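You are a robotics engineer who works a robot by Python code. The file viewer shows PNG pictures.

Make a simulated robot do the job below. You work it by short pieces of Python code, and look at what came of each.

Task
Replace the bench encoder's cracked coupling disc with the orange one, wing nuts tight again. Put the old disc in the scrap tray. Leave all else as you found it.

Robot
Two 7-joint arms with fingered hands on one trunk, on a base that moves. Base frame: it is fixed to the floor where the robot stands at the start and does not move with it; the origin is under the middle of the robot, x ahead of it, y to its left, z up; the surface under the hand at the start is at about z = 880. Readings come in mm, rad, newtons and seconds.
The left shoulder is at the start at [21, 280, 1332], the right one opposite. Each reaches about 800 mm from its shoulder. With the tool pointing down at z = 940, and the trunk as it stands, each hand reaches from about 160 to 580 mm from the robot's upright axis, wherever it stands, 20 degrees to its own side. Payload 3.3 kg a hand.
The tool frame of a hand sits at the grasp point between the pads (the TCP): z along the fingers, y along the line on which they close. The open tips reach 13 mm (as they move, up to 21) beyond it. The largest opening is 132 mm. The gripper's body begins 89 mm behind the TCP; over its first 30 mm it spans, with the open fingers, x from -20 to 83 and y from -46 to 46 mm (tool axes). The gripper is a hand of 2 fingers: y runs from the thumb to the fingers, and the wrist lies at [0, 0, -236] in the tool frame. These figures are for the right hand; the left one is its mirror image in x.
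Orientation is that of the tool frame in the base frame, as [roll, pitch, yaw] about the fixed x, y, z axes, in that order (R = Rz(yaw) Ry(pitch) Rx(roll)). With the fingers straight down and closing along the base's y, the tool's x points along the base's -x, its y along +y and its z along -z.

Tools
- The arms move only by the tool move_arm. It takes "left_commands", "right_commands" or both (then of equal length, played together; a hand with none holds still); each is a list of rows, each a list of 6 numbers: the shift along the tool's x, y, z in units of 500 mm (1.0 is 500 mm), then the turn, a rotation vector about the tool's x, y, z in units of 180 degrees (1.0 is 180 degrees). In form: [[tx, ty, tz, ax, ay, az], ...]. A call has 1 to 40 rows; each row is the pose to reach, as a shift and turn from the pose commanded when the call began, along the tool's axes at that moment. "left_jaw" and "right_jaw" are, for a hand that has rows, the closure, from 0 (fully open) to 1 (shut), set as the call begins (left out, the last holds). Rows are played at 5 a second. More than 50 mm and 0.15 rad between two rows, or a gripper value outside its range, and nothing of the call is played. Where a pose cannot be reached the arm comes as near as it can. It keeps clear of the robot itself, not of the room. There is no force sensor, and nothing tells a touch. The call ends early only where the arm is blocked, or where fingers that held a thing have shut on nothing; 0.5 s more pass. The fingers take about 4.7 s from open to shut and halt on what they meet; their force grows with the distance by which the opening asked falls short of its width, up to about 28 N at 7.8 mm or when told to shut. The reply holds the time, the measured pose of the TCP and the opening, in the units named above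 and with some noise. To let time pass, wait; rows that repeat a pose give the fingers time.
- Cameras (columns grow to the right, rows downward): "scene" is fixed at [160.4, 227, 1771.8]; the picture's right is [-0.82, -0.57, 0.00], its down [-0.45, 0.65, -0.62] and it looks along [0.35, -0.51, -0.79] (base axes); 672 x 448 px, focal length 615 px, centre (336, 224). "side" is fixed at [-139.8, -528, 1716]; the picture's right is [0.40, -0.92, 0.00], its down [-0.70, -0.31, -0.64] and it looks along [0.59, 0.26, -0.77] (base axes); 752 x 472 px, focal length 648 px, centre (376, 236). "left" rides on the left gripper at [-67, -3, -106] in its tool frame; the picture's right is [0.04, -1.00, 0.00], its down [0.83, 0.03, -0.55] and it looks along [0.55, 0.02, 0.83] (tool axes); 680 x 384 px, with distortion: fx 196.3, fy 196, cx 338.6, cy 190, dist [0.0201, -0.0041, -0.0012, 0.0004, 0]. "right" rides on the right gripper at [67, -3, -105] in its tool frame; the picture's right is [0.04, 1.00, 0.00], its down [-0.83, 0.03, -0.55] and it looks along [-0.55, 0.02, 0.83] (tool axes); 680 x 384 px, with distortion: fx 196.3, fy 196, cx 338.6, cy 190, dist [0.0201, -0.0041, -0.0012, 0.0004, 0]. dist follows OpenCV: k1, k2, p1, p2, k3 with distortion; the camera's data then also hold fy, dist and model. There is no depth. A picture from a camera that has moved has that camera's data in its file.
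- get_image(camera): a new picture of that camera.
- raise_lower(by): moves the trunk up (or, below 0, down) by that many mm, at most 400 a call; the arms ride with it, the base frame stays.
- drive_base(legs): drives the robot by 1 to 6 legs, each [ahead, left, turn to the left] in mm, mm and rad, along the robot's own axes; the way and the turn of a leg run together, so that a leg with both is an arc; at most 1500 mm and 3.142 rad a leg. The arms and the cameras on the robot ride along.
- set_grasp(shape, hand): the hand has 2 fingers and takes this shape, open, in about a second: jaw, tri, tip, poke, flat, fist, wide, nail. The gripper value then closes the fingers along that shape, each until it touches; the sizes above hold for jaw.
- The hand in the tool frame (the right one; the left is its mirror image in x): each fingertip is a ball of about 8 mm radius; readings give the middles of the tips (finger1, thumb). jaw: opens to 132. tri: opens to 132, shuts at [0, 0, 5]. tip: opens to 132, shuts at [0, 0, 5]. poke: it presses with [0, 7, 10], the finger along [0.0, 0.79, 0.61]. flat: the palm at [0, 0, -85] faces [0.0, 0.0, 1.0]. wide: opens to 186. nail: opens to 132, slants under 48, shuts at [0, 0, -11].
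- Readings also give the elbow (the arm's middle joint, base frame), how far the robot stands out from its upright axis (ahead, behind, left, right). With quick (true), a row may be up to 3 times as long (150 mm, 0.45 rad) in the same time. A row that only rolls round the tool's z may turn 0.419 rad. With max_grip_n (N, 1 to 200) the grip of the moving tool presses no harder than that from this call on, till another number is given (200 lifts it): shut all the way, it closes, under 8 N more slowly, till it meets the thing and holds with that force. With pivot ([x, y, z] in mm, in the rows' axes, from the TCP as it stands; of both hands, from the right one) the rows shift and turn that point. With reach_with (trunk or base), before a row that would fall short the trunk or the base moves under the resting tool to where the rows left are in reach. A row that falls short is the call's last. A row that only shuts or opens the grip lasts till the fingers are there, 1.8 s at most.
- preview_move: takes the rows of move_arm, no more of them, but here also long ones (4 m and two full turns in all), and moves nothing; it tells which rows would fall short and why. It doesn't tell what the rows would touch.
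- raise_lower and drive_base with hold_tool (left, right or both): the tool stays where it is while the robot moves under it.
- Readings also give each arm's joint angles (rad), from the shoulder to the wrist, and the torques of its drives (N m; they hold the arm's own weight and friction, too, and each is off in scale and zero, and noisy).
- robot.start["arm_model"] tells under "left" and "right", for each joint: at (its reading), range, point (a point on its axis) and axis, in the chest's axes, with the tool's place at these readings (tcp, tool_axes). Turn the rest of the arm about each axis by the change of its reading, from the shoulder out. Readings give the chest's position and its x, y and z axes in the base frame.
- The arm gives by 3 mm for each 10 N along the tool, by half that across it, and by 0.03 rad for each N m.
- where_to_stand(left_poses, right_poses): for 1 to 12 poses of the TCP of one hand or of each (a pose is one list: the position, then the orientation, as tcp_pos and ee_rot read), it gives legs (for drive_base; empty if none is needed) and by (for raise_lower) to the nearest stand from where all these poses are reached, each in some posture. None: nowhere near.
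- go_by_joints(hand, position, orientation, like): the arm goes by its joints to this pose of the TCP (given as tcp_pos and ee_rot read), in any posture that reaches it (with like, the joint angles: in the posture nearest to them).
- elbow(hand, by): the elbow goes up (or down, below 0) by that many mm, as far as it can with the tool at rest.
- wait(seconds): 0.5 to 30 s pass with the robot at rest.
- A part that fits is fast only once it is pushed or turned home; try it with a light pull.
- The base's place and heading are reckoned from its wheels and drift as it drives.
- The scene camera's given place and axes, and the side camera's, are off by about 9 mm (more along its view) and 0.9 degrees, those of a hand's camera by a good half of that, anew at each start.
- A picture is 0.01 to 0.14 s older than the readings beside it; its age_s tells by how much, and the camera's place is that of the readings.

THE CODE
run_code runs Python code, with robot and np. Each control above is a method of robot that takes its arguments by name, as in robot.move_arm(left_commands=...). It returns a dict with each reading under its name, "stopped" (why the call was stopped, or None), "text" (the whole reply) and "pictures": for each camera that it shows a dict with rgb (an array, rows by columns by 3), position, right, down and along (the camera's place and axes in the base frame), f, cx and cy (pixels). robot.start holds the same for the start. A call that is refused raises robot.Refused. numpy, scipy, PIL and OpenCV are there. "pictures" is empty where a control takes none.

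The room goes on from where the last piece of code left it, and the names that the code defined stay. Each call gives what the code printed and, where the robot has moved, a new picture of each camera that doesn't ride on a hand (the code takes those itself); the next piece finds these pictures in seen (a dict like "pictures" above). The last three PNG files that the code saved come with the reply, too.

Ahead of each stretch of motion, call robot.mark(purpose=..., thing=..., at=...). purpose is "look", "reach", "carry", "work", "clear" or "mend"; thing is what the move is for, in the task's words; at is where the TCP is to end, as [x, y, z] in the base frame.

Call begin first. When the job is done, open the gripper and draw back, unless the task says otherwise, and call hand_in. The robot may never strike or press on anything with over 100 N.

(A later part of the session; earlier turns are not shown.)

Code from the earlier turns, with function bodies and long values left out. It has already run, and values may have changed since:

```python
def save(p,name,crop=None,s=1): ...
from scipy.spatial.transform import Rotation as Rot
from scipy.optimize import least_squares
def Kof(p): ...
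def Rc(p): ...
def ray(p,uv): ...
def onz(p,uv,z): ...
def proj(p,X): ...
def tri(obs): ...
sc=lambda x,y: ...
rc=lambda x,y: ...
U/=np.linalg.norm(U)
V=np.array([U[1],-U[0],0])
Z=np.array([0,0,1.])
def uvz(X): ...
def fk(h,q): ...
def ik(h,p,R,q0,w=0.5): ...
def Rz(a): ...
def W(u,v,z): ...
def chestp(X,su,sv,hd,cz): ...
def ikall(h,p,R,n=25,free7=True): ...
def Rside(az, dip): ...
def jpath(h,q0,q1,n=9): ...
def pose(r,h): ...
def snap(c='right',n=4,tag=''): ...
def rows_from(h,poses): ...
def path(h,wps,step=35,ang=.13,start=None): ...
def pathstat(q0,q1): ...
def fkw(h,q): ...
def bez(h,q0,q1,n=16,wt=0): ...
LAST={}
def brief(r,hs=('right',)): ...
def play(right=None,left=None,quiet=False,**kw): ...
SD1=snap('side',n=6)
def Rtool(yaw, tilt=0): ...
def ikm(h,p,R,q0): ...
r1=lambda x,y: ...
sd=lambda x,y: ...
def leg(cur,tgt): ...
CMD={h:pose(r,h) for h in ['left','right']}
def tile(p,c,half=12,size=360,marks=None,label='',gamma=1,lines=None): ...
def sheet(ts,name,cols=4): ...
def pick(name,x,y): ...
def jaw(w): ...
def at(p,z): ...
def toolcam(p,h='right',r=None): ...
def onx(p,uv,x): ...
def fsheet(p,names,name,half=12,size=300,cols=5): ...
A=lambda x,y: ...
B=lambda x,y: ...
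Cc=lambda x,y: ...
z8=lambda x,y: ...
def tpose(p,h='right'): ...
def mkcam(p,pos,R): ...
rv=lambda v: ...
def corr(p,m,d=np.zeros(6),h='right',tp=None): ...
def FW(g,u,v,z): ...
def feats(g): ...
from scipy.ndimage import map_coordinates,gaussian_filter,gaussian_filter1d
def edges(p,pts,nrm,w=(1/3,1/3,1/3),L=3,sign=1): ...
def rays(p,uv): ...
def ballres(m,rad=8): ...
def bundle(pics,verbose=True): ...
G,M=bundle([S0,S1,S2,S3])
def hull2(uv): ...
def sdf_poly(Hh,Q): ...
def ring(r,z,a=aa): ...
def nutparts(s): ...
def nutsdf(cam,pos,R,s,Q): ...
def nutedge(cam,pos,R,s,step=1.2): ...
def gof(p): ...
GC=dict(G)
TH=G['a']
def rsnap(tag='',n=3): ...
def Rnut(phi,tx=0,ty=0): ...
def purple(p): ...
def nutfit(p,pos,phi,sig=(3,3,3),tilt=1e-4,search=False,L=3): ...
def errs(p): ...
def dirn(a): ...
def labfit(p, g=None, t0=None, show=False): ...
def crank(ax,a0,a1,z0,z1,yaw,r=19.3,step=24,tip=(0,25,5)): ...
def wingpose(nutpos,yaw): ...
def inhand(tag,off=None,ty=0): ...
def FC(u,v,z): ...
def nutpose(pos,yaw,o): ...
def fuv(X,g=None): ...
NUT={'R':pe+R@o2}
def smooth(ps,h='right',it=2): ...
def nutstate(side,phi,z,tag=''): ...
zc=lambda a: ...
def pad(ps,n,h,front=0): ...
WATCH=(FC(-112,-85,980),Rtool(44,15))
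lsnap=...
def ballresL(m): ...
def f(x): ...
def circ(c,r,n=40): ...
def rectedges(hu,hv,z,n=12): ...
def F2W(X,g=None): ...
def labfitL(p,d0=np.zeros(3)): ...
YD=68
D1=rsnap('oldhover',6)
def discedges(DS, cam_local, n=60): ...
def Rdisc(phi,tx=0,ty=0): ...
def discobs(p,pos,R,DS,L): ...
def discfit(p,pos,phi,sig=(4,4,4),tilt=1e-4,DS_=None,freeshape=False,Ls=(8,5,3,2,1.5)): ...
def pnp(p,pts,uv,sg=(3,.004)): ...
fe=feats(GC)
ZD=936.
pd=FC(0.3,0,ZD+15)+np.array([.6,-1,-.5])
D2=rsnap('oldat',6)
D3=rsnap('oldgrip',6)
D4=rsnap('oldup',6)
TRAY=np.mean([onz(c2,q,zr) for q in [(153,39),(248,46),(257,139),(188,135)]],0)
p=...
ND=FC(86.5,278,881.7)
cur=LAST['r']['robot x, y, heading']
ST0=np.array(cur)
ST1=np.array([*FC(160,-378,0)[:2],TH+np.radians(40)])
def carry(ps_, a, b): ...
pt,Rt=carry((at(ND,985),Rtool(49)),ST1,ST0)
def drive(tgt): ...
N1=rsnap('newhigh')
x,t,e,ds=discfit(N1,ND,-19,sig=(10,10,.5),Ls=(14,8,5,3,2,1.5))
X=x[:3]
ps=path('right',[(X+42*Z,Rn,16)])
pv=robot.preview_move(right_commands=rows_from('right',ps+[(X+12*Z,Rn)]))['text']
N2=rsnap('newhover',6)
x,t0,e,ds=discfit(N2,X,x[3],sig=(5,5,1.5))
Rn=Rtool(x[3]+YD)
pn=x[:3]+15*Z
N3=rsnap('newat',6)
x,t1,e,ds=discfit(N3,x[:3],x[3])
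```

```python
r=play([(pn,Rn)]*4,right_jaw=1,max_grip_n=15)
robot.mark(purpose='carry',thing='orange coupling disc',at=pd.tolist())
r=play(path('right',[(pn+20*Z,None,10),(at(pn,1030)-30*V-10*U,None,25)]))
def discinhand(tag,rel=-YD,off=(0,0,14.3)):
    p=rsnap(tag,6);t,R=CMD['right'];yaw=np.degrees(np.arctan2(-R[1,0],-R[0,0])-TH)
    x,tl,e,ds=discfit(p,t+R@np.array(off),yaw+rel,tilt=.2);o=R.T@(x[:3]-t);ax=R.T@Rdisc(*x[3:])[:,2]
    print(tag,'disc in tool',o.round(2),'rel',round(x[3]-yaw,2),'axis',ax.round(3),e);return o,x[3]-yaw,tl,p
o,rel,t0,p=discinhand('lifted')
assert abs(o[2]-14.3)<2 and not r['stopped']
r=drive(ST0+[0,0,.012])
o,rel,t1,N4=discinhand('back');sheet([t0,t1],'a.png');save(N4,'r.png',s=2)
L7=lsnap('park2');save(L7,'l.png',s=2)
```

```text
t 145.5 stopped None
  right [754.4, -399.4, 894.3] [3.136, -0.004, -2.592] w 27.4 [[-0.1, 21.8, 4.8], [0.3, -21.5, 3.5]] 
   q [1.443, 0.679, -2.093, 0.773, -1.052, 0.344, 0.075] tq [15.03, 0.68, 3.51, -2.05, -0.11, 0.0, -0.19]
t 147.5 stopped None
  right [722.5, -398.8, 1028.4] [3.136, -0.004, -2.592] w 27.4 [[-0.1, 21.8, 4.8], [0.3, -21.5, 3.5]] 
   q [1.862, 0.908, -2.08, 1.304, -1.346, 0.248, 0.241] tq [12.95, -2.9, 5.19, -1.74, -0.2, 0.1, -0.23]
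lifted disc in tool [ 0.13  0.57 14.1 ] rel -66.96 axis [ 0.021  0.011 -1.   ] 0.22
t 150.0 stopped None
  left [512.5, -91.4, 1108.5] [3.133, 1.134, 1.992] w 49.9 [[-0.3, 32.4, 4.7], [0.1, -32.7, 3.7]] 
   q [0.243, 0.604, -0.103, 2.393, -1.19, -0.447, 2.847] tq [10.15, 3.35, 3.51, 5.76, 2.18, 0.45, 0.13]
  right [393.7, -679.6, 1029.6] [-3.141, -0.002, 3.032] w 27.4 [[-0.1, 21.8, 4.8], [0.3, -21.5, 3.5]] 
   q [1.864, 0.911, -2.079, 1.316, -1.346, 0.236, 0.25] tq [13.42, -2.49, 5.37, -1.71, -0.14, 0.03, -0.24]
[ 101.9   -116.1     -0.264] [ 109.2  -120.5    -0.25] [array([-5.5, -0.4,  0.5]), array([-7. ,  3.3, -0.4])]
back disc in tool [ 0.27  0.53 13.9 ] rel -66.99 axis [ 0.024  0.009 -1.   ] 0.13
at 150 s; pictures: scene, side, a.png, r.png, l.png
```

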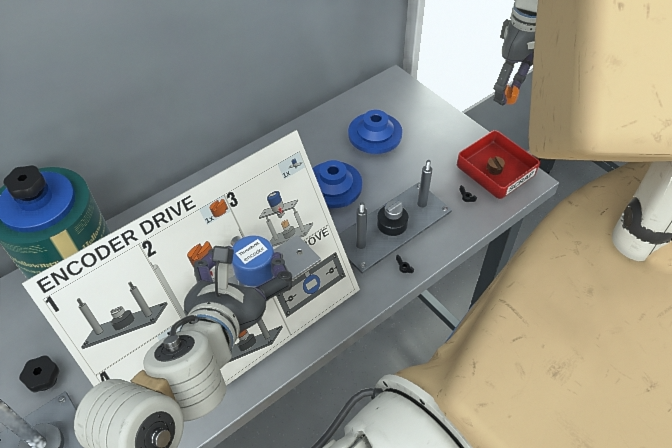

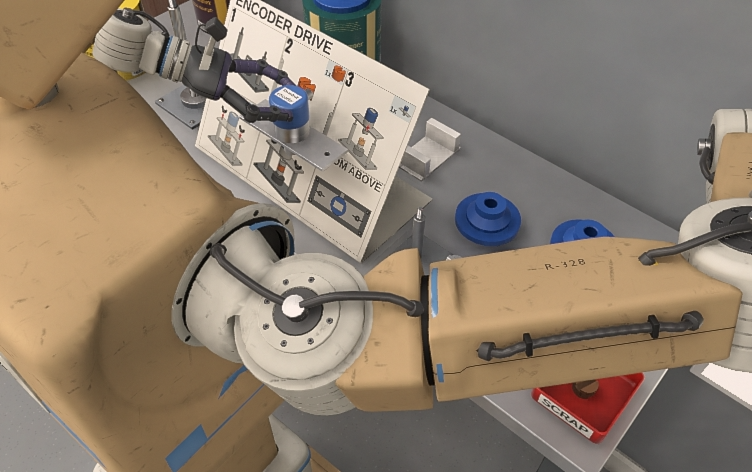

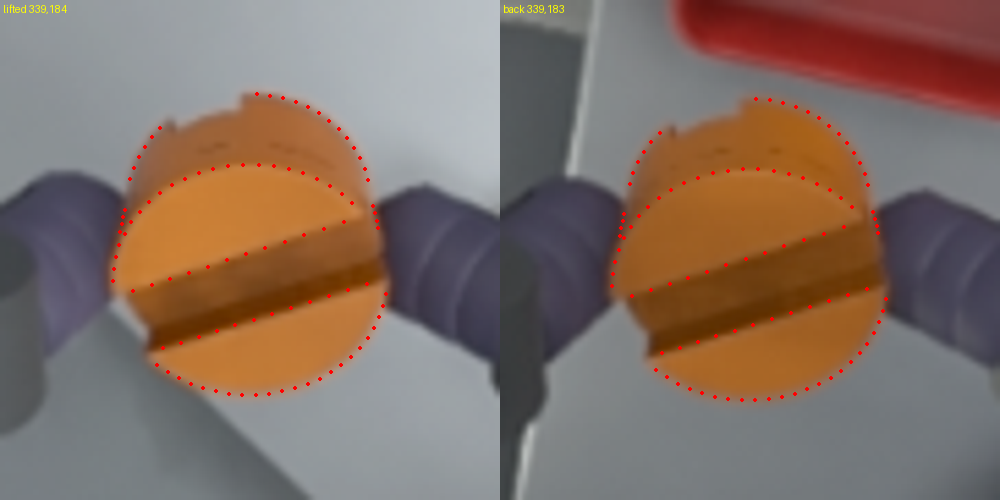

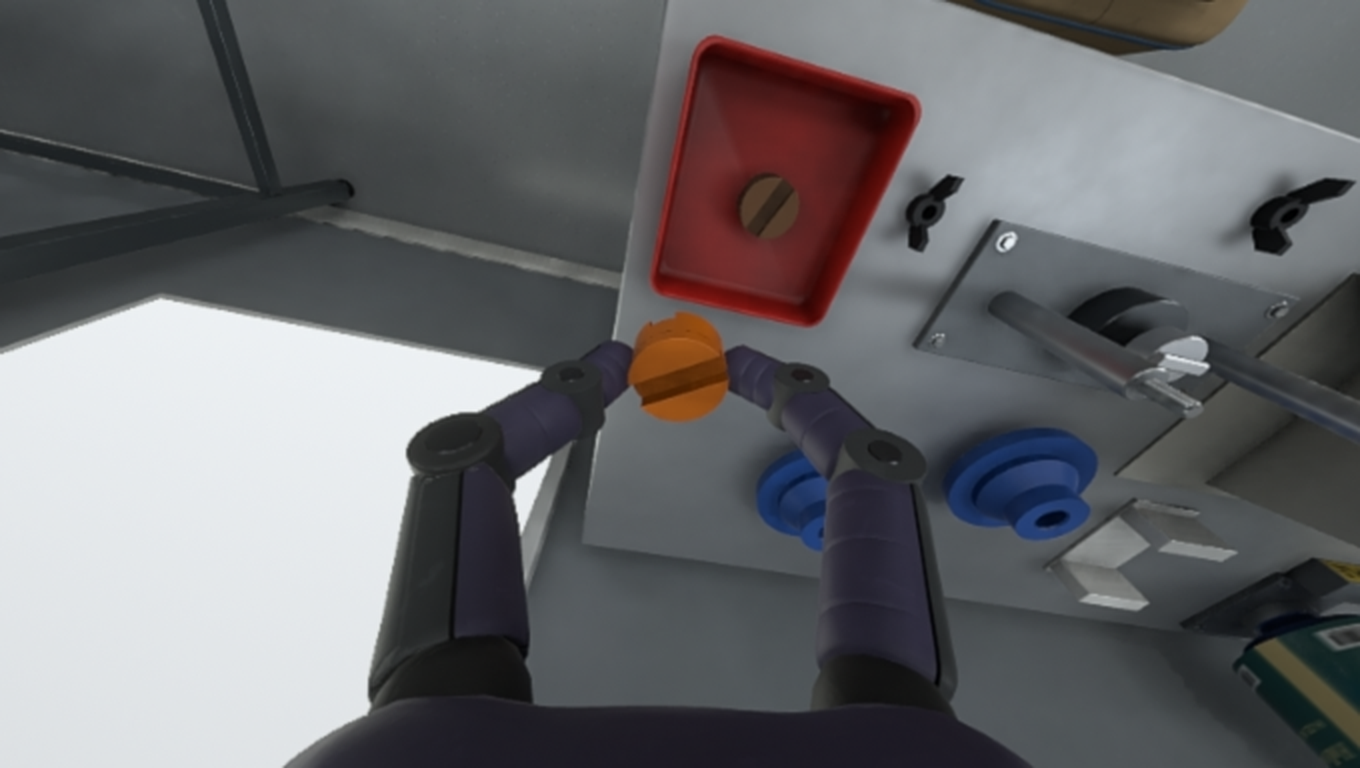

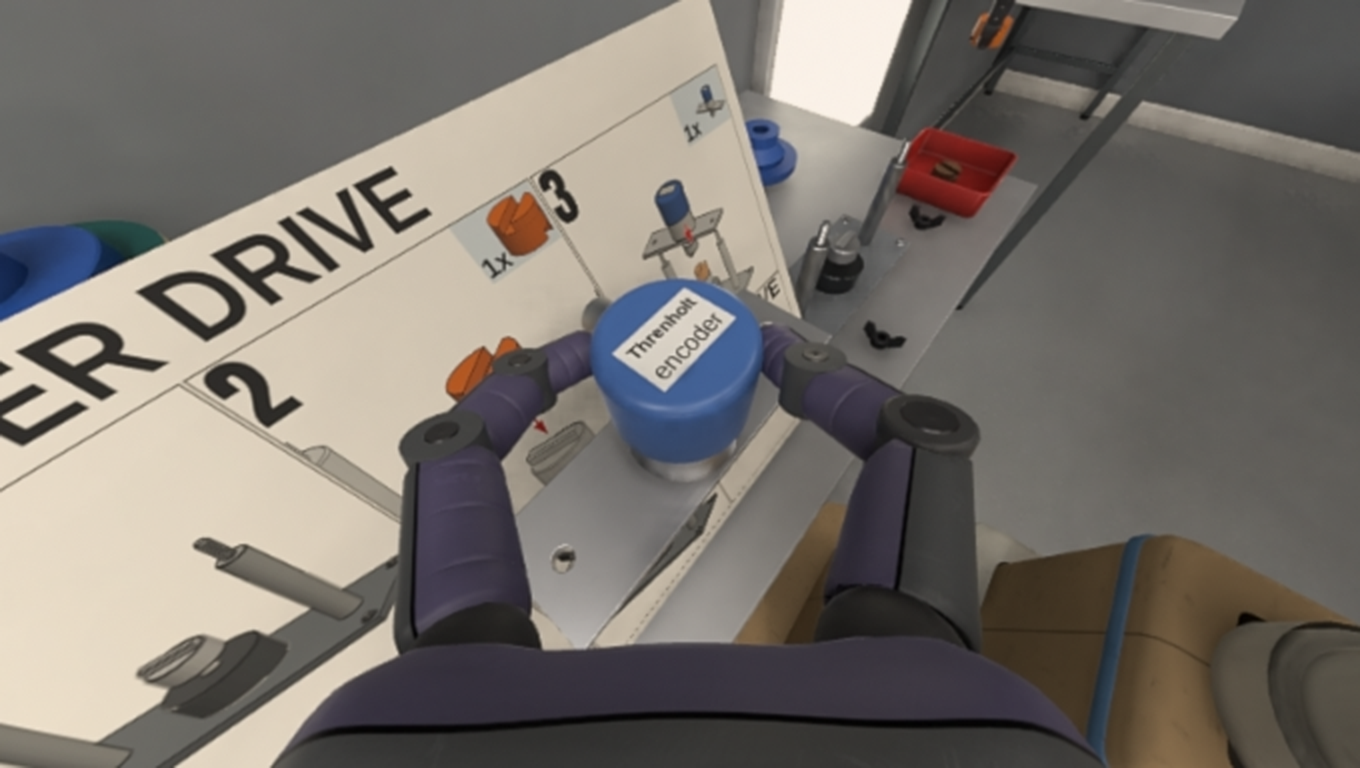

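```python
d=pnp(N4,[fe[k] for k in ['scFR','scBR','scFL','cone2','studR']],[(502.8,120.7),(468,169.6),(637.8,154.8),(525.2,259),(596.2,205.3)],sg=(10,.008))
def reanchor(d,ctr):
    Rr=Rz(d[5])
    for h in CMD: CMD[h]=(Rr@(CMD[h][0]-ctr)+ctr+[d[0],d[1],0],Rr@CMD[h][1])
reanchor(d,CMD['right'][0].copy());print([(pose(r,h)[0]-CMD[h][0]).round(1) for h in CMD],[Rot.from_matrix(pose(r,h)[1]@CMD[h][1].T).as_rotvec() for h in CMD])
Rd2=Rtool(-rel)
ps=smooth(path('right',[(FC(-200,-10,1042),Rtool(25),30),(FC(-8,0,1042),Rd2,30),(pd+45*Z,None,16)]),it=1)
pv=robot.preview_move(right_commands=rows_from('right',ps))['text'];print(pv);assert pv.startswith('every') and np.abs(d[:3]).max()<15
r=play(ps)
o,rel,t1,N5=discinhand('over');save(N5,'r.png',s=2)
sheet([tile(q,proj(q['c'],fe[k])[0],14,300,label=k,gamma=.8) for q in (N5,D4) for k in ['studR','studL','scFR','scBR','scFL']],'a.png',5)
sheet([tile(q,(338,160),65,700) for q in (N5,D4)],'b.png')
```

```text
back pnp [-6.287  1.604  0.827 -0.005  0.003  0.003] [-0.2 -0.5  0.2  0.6 -0.   0.1  0.  -0.2 -0.   0.1]
[array([ 2.5, -2.4,  0.5]), array([-0.7,  1.7, -0.4])] [array([ 0.002, -0.003, -0.003]), array([-0.   ,  0.002, -0.002])]
every row is in reach
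right fingertips at the last pose, as now bent (base frame): [[448.0, -382.0, 989.0], [481.0, -409.0, 990.0]]
t 153.8 stopped None
  right [465.7, -394.4, 994.9] [-3.139, -0.001, -2.272] w 27.4 [[-0.1, 21.8, 4.8], [0.3, -21.5, 3.5]] 
   q [1.792, 0.278, -2.07, 1.562, -1.133, 0.209, 0.162] tq [14.96, 0.07, 5.27, -1.39, -0.03, 0.03, -0.24]
over disc in tool [ 0.44  0.54 13.58] rel -66.75 axis [ 0.016  0.009 -1.   ] 0.14
at 154 s; pictures: scene, side, r.png, a.png, b.png
```

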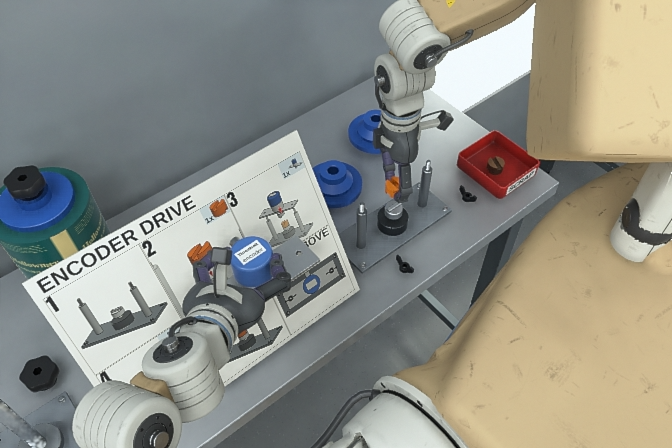

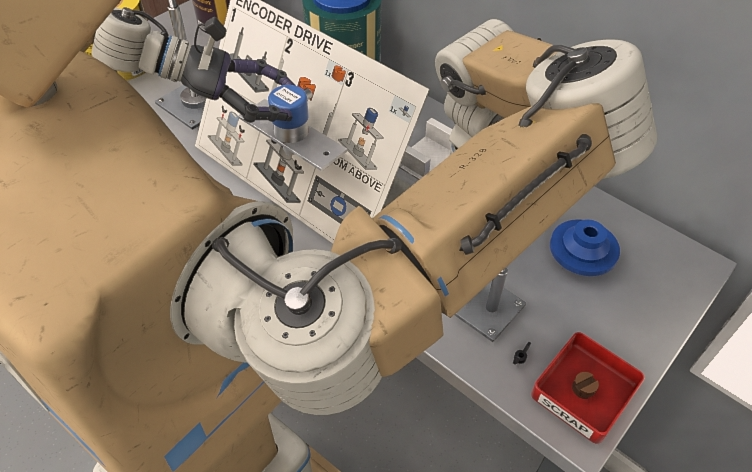

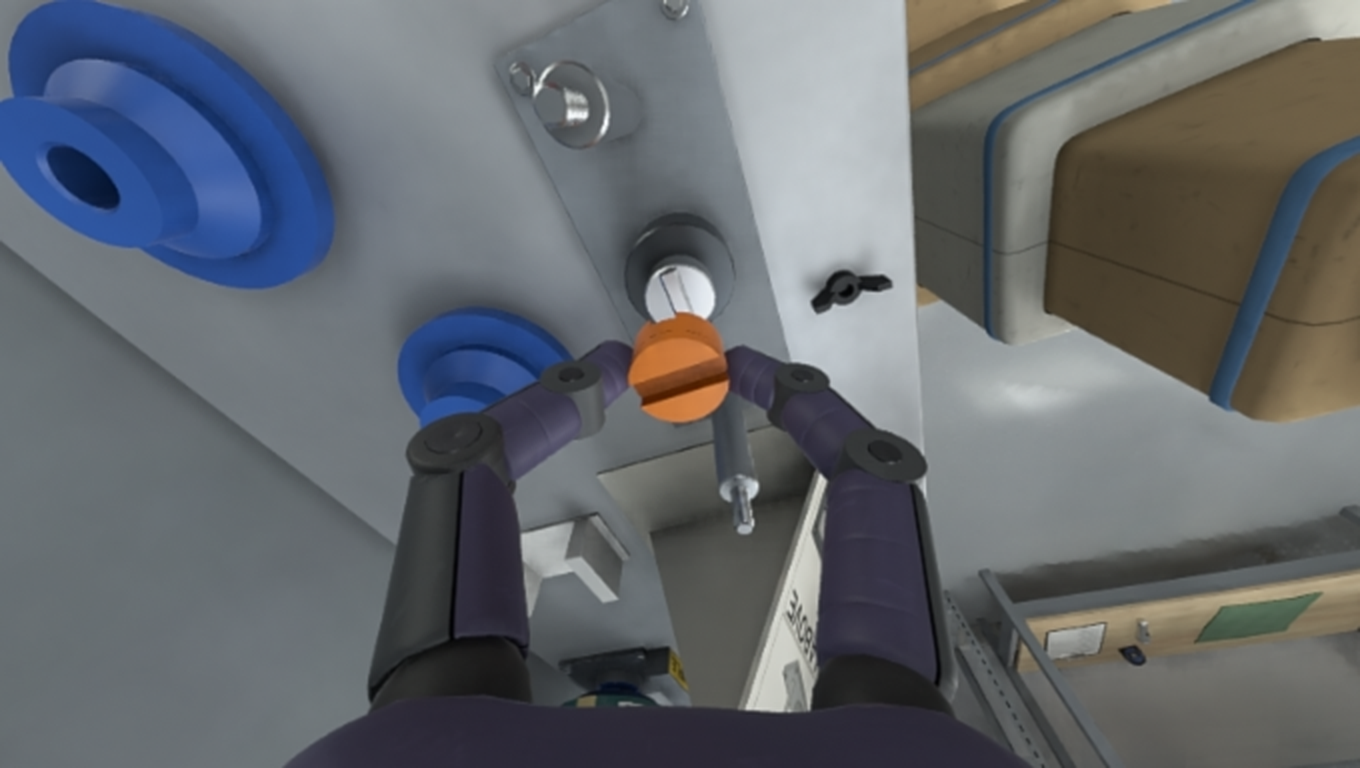

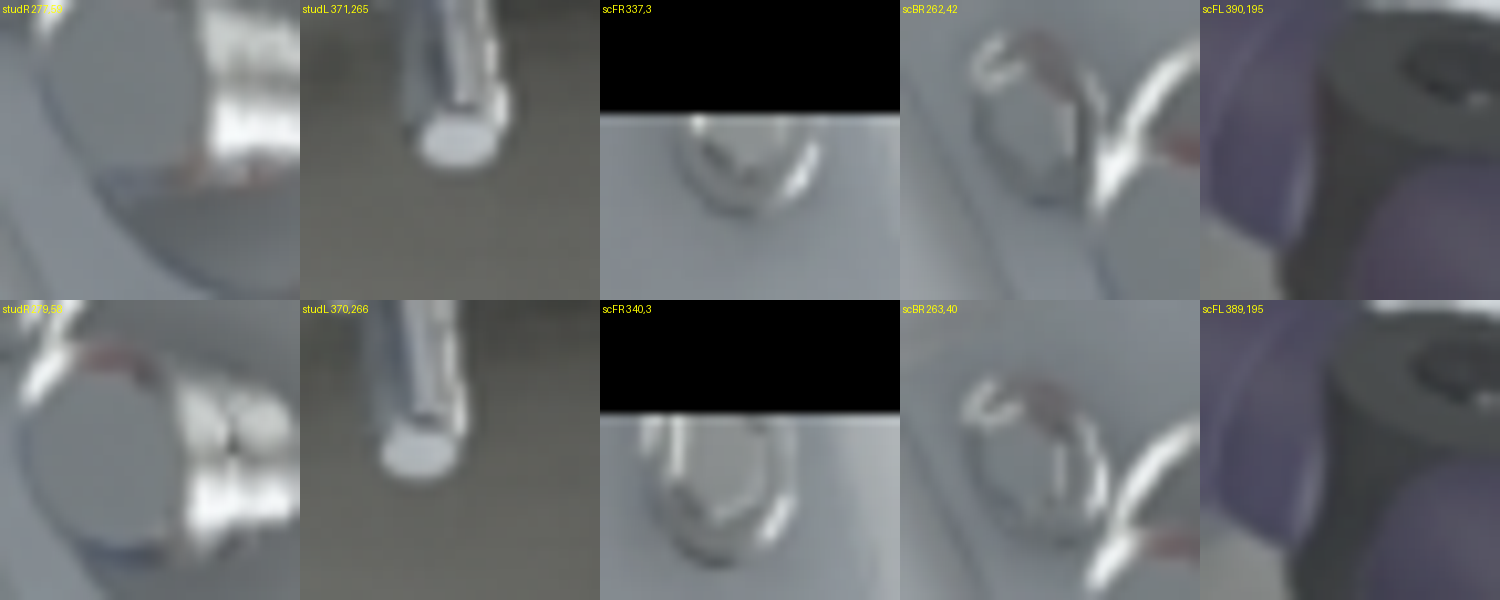

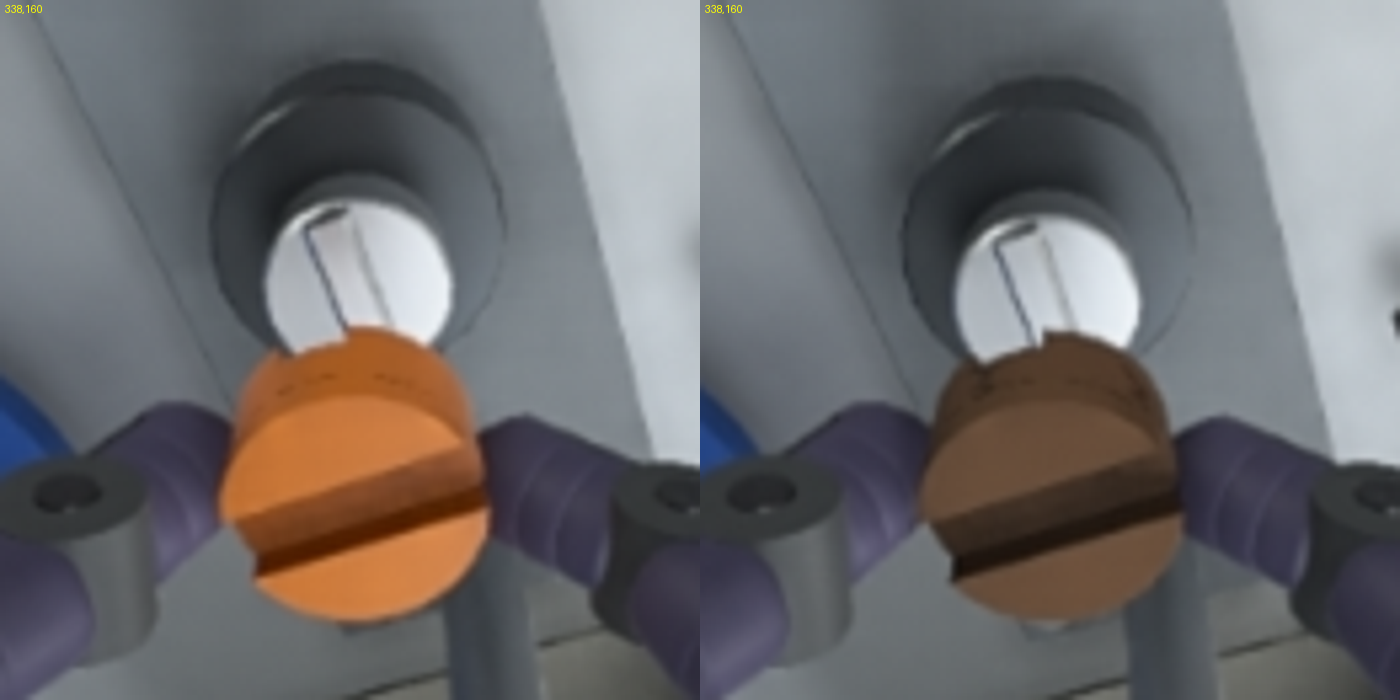

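```python
ks=['studR','studL','scBR','scFR']
d5=pnp(N5,[fe[k] for k in ks],[A(121,80),A(458,142),A(1033,122),A(746,112)],sg=(6,.005))
d4=pnp(D4,[fe[k] for k in ks],[A(104,460),A(418,453),A(1025,465),A(720,462)],sg=(6,.005))
def align(p,ref,patches,mk,d0=np.zeros(6),sg=(5,.006),blurs=(2.5,1.2,.7)):
    # patches: (point, half size in px); each is taken as level at its own height
    Xs=[];Us=[]
    for X,h in patches:
        u=proj(ref['c'],X)[0];yy,xx=np.mgrid[-h:h+1,-h:h+1];uv=np.c_[xx.ravel(),yy.ravel()]+u;uv=uv[(uv>4).all(1)&(uv<[675,379]).all(1)]
        v=rays(ref['c'],uv);o=ref['c']['position'];Xs.append(o+v*((X[2]-o[2])/v[:,2])[:,None]);Us.append(uv)
    nz=lambda a:(a-a.mean())/(a.std()+1e-6);d=np.array(d0,float);sc_=np.r_[1,1,1,.005,.005,.005]
    for b in blurs:
        g0=gaussian_filter(ref['rgb'].astype(float).mean(2),b);g1=gaussian_filter(p['rgb'].astype(float).mean(2),b)
        T=[nz(map_coordinates(g0,u.T[::-1],order=1)) for u in Us]
        def parts(y):
            c=mk((y-50)*sc_);return [(nz(map_coordinates(g1,proj(c,X).T[::-1],order=1,mode='nearest'))-t)/np.sqrt(len(t)) for X,t in zip(Xs,T)]
        s=least_squares(lambda y:np.r_[np.concatenate(parts(y))*20,(y-50)*sc_/np.repeat(sg,3)],d/sc_+50,diff_step=1e-3);d=(s.x-50)*sc_
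    p['c']=mk(d);p['d']=d;print(p['tag'],'align',d,np.round([np.linalg.norm(a) for a in parts(s.x)],2));return d
mkR=lambda p:(lambda d:corr(p,M,d,tp=p['cmd']))
PAT=[(fe['studR'],14),(fe['studL'],7),(FC(75,0,984),10),(NUT['L']+10*Z,16),(FC(-25,-10,895),12),(FC(-110,45,885),10),(FC(-90,150,890),16),(FC(-20,115,890),14)]
d5b=align(N5,D4,PAT+[(FC(-8,-3,938),13)],mkR(N5),d5)
align(D2,D1,PAT,mkR(D2),D1['d']);x,t,e,ds=discfit(D2,FC(0,0,ZD),0);print('old disc seated',fuv(x[:3]),x[3]);XOLD=x
reanchor(d5b-d4,CMD['right'][0].copy())
Rd2=Rtool(66.9);pt=XOLD[:3]-Rd2@np.array([.3,.54,13.9])-D2['d'][:3]
print(pt-pd)
r=play(path('right',[(pt+22*Z,Rd2,11),(pt+8.5*Z,Rd2,6)]))
o,rel,t1,N6=discinhand('near');align(N6,D2,PAT,mkR(N6));x,t,e,ds=discfit(N6,FC(0,0,ZD+8.5),0,tilt=.2);print('new disc',fuv(x[:3]),x[3:])
sheet([tile(q,(338,170),50,700) for q in (N6,D3)],'b.png')
```

```text
over pnp [ 1.177  1.952 -0.641 -0.001  0.002 -0.003] [ 0.1  0.  -0.1  0.1  0.3 -0.1 -0.3 -0.1]
oldup pnp [-2.101  0.872 -0.172 -0.001  0.002  0.001] [-0.   0.1  0.1  0.1  0.3 -0.3 -0.3  0.1]
over align [ 1.145  1.701 -0.711  0.002  0.002 -0.003] [0.29 0.16 0.2  0.07 0.1  0.12 0.08 0.06 0.24]
oldat align [-1.103  1.579  0.217 -0.002  0.008  0.001] [0.37 0.23 0.35 0.14 0.12 0.96 0.21 0.15]
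old disc seated [  0.557  -0.505 936.084] -0.7658325215169626
[ 0.701 -0.303 -0.733]
t 155.4 stopped None
  right [462.9, -397.4, 955.6] [-3.141, -0.005, -2.267] w 27.4 [[-0.1, 21.8, 4.8], [0.3, -21.5, 3.5]] 
   q [1.705, 0.269, -2.101, 1.524, -1.082, 0.147, 0.134] tq [15.0, -0.44, 5.24, -1.23, -0.09, -0.07, -0.24]
near disc in tool [ 0.69  0.5  13.28] rel -66.73 axis [ 0.013  0.009 -1.   ] 0.13
near align [-3.569 -0.579 -1.526 -0.006  0.01   0.002] [0.38 0.2  0.15 0.06 0.2  1.   0.18 0.08]
new disc [ -5.324  -2.297 945.13 ] [-2.521 -0.356  0.047]
at 155 s; pictures: scene, side, b.png
```

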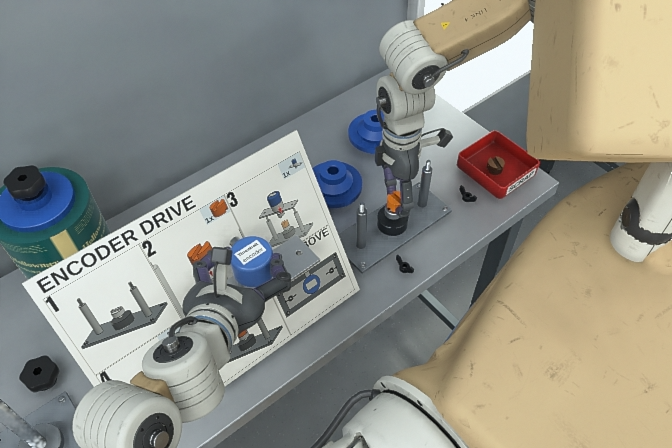

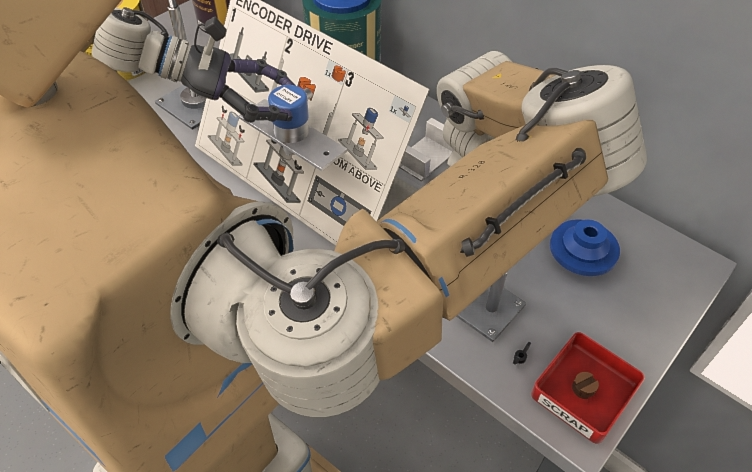

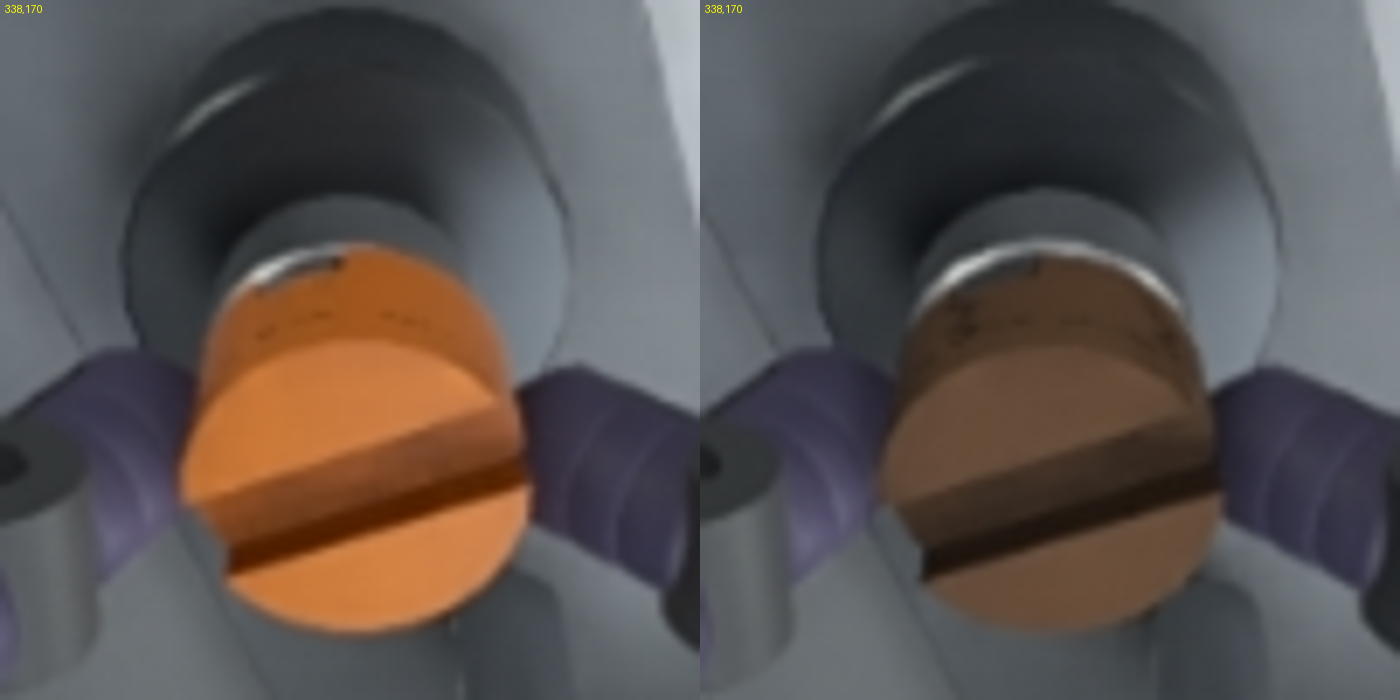

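```python
PAT2=[q for i,q in enumerate(PAT) if i!=5]
align(D2,D1,PAT2,mkR(D2),D1['d']);XOLD,t,e,ds=discfit(D2,FC(0,0,ZD),0);print('old disc seated',fuv(XOLD[:3]),XOLD[3])
align(D3,D2,PAT2,mkR(D3),D2['d']);x,t,e,ds=discfit(D3,FC(0,0,ZD),0);print('old disc gripped',fuv(x[:3]),x[3])
def discnow(p,o):
    d=align(p,D2,PAT2,mkR(p));x,t,e,ds=discfit(p,p['cmd'][0]+d[:3]+p['cmd'][1]@o,0,tilt=.1,Ls=(3,2,1.5));print('new disc',fuv(x[:3]),x[3:],e,errs(p));return x
x=discnow(N6,o)
```

```text
oldat align [-0.986  1.475  0.334 -0.005  0.005  0.001] [0.36 0.23 0.35 0.12 0.13 0.12 0.16]
old disc seated [  0.501  -0.345 936.192] -0.618516227214442
oldgrip align [-0.903  1.085  0.691 -0.004  0.005  0.002] [0.17 0.19 0.12 0.02 0.23 0.05 0.04]
old disc gripped [  0.492  -0.462 937.103] 1.1426903717167458
near align [-3.438 -0.624 -1.628 -0.006  0.008  0.003] [0.39 0.19 0.14 0.05 0.21 0.07 0.07]
new disc [ -2.738  -2.309 943.402] [ 0.346 -0.002 -0.007] 0.14 ('read-cmd', array([-2.7,  0. , -2.7]), 'cam-cmd', array([-4.1,  1. , -0.8]))
at 155 s; pictures: none, as the robot has not moved
```

```python
U=Rz(GC['a'])[:,1];V=Rz(GC['a'])[:,0]
tgt=FC(.3,-.3,943.6)
pc=CMD['right'][0]+tgt-x[:3]
r=play(path('right',[(pc,Rd2,2)]))
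N7=rsnap('near2',6);x=discnow(N7,o);sheet([tile(q,(338,170),50,700) for q in (N7,D3)],'b.png')
```

```text
t 156.3 stopped None
  right [464.8, -395.6, 957.6] [-3.141, -0.005, -2.267] w 27.4 [[-0.1, 21.8, 4.8], [0.3, -21.5, 3.5]] 
   q [1.703, 0.258, -2.101, 1.506, -1.084, 0.152, 0.129] tq [15.57, -0.01, 5.46, -0.99, -0.07, -0.07, -0.18]
near2 align [-3.366 -0.911 -1.816 -0.006  0.007  0.005] [0.34 0.17 0.17 0.05 0.25 0.07 0.08]
new disc [ -0.152  -0.174 943.611] [ 0.438 -0.006 -0.006] 0.16 ('read-cmd', array([-3.6, -0.5, -0.9]), 'cam-cmd', array([-4. ,  0.7,  0.1]))
at 156 s; pictures: scene, side, b.png
```

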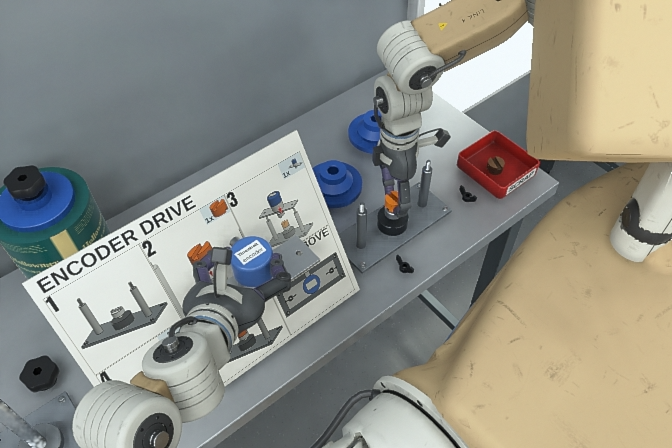

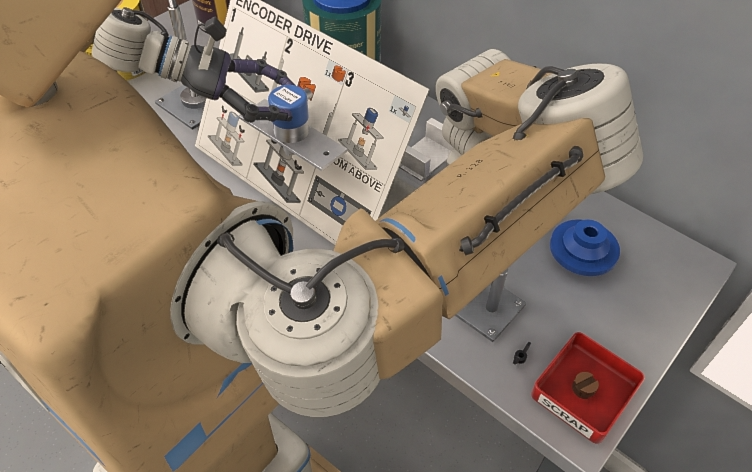

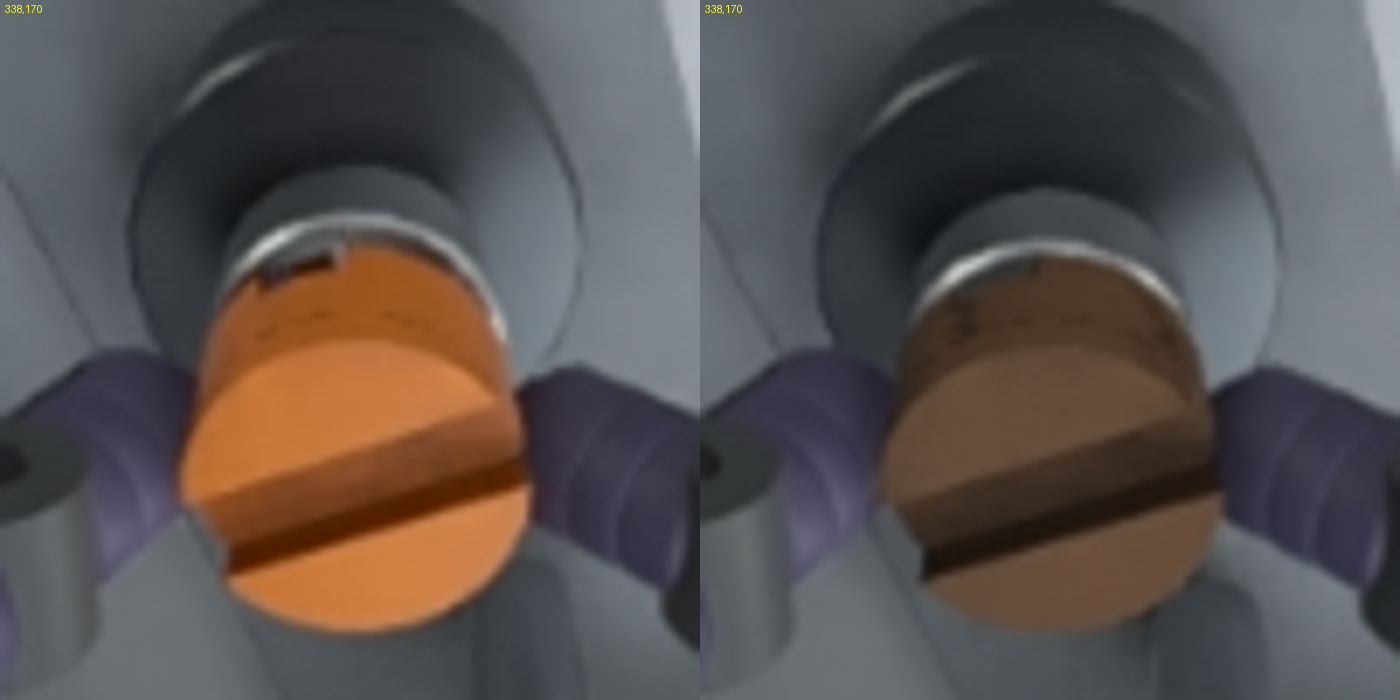

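```python
robot.mark(purpose='work',thing='orange coupling disc',at=(pc-8*Z).tolist())
r=play(path('right',[(pc+.3*U-8.4*Z,Rd2,1.7)]))
N8=rsnap('seated',6);x=discnow(N8,o);sheet([tile(q,(338,170),50,700) for q in (N8,D2)],'b.png')
```

```text
t 157.5 stopped None
  right [466.9, -393.3, 950.1] [-3.141, -0.005, -2.267] w 27.4 [[-0.1, 21.8, 4.8], [0.3, -21.5, 3.5]] 
   q [1.684, 0.248, -2.105, 1.484, -1.073, 0.147, 0.122] tq [14.16, -0.5, 4.37, -1.6, 0.07, -0.06, -0.25]
seated align [-2.62   0.584 -0.593 -0.004  0.008  0.005] [0.28 0.13 0.11 0.05 0.15 0.08 0.07]
new disc [  1.501  -0.152 937.284] [ 0.175 -0.012  0.002] 0.17 ('read-cmd', array([-1.6,  1.5,  0. ]), 'cam-cmd', array([-2.8,  3.4,  1.4]))
at 158 s; pictures: scene, side, b.png
```

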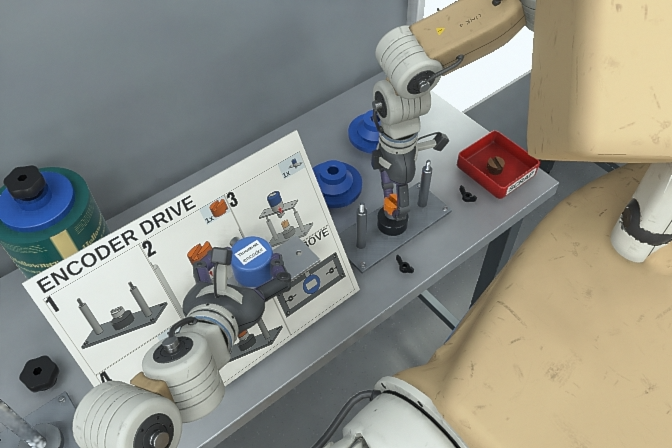

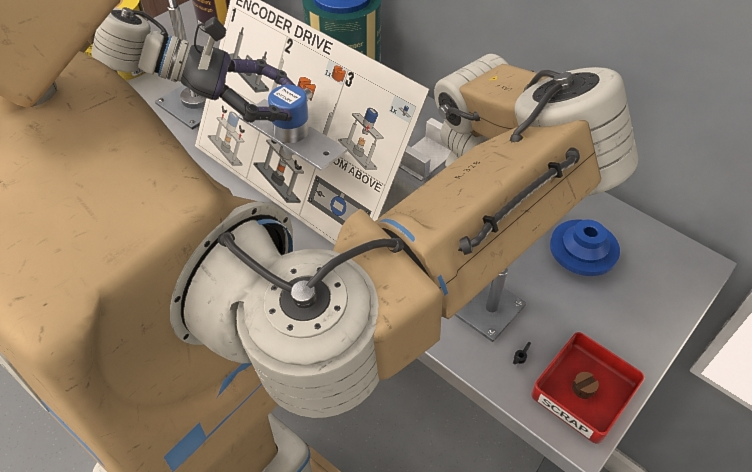

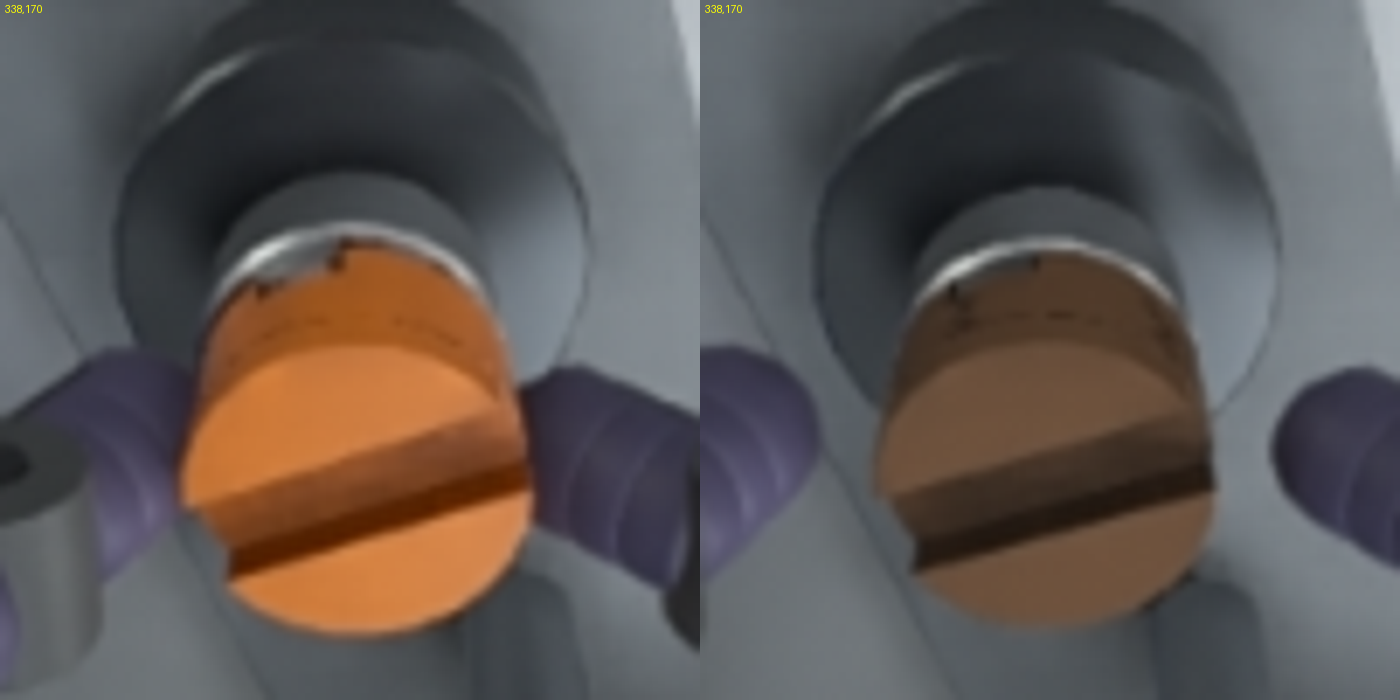

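```python
pc=CMD['right'][0]-1.6*U+.2*Z
r=play([(pc,Rd2)]*2)
N9=rsnap('slid',6);x=discnow(N9,o)
for q in (N9,D3,D2): x,t,e,ds=discfit(q,FC(0.3,0,936.2),0,sig=(3,3,.01),Ls=(3,2,1.5));print(q['tag'],fuv(x[:3]),x[3])
sheet([tile(q,(338,170),50,700) for q in (N9,D2)],'b.png')
```

```text
t 158.2 stopped None
  right [466.7, -394.0, 949.9] [3.14, -0.003, -2.267] w 27.4 [[-0.1, 21.8, 4.8], [0.3, -21.5, 3.5]] 
   q [1.686, 0.251, -2.105, 1.487, -1.073, 0.147, 0.12] tq [13.84, -0.29, 4.62, -1.51, -0.29, -0.19, -0.21]
slid align [-2.346  1.035 -0.586 -0.004  0.008  0.005] [0.19 0.12 0.12 0.05 0.16 0.07 0.06]
new disc [  0.908   0.077 936.966] [ 0.073 -0.007  0.001] 0.15 ('read-cmd', array([-1.3,  2.3, -0.4]), 'cam-cmd', array([-2.7,  3.6, -0.9]))
slid [  1.488   0.181 936.201] 0.0596459857672933
oldgrip [  1.023  -0.337 936.201] 1.0792640770011412
oldat [  0.496  -0.348 936.2  ] -0.6457984790762165
at 158 s; pictures: scene, side, b.png
```

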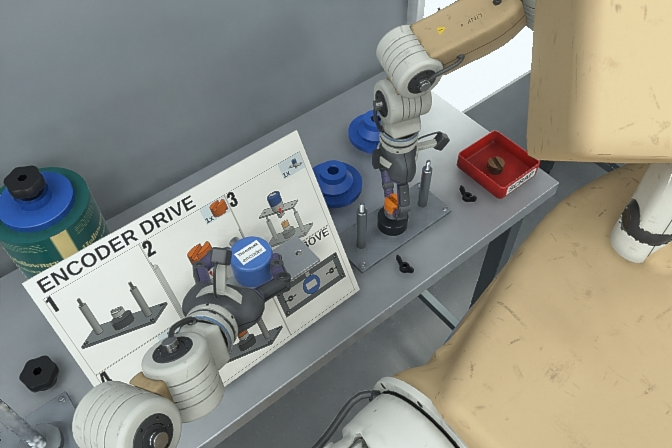

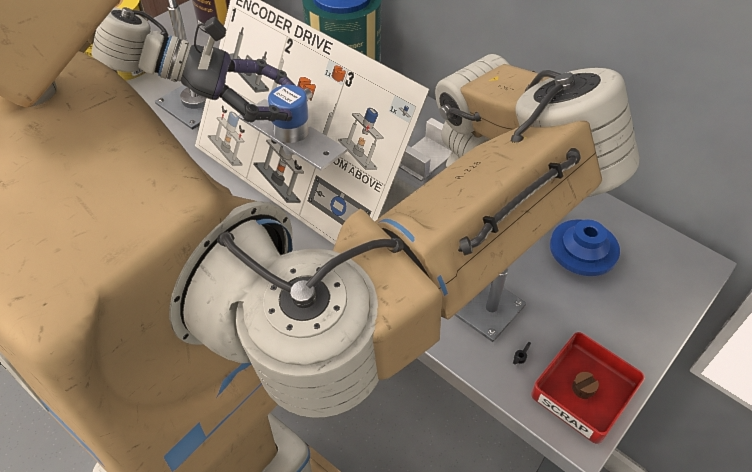

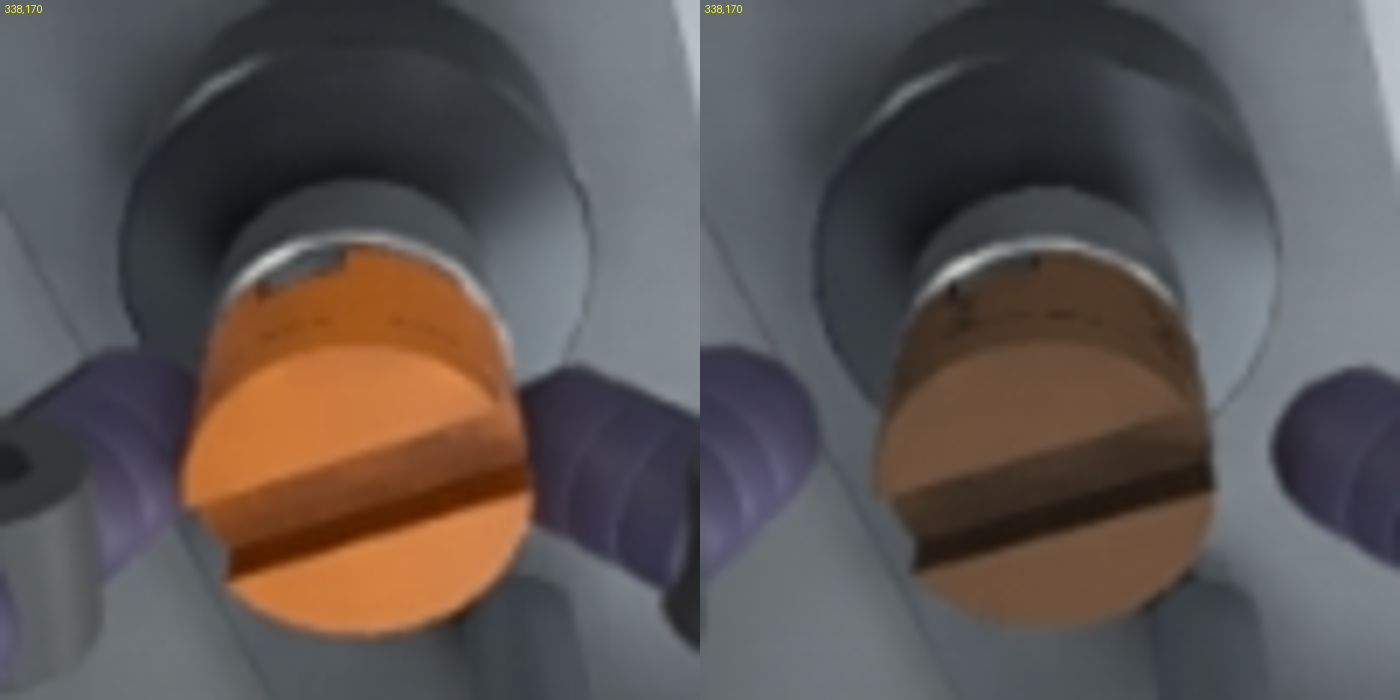

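```python
robot.mark(purpose='clear',thing='orange coupling disc',at=WATCH[0].tolist())
r=play([(pc-.4*U,Rd2)]*3,right_jaw=jaw(45))
N10=rsnap('released',6);x=discnow(N10,o)
x,t,e,ds=discfit(N10,FC(0.3,0,936.2),0,sig=(3,3,.01),Ls=(3,2,1.5));print(fuv(x[:3]),x[3])
sheet([tile(q,(338,170),50,700) for q in (N10,D2)],'b.png')
```

```text
t 159.6 stopped None
  right [465.3, -395.8, 947.3] [-3.141, -0.005, -2.267] w 45.7 [[0.7, 30.6, 5.2], [0.2, -31.4, 5.4]] 
   q [1.684, 0.255, -2.107, 1.492, -1.072, 0.141, 0.122] tq [15.42, -0.39, 5.11, -1.31, -0.11, 0.02, -0.21]
released align [-3.183  0.135 -1.924 -0.005  0.008  0.005] [0.12 0.14 0.15 0.04 0.11 0.06 0.1 ]
new disc [  0.681  -0.203 936.655] [ 0.317  0.004 -0.003] 0.14 ('read-cmd', array([-2.6,  0.9, -3. ]), 'cam-cmd', array([-3.6,  1.1, -0. ]))
[  0.864  -0.145 936.201] 0.33922475866334434
at 160 s; pictures: scene, side, b.png
```

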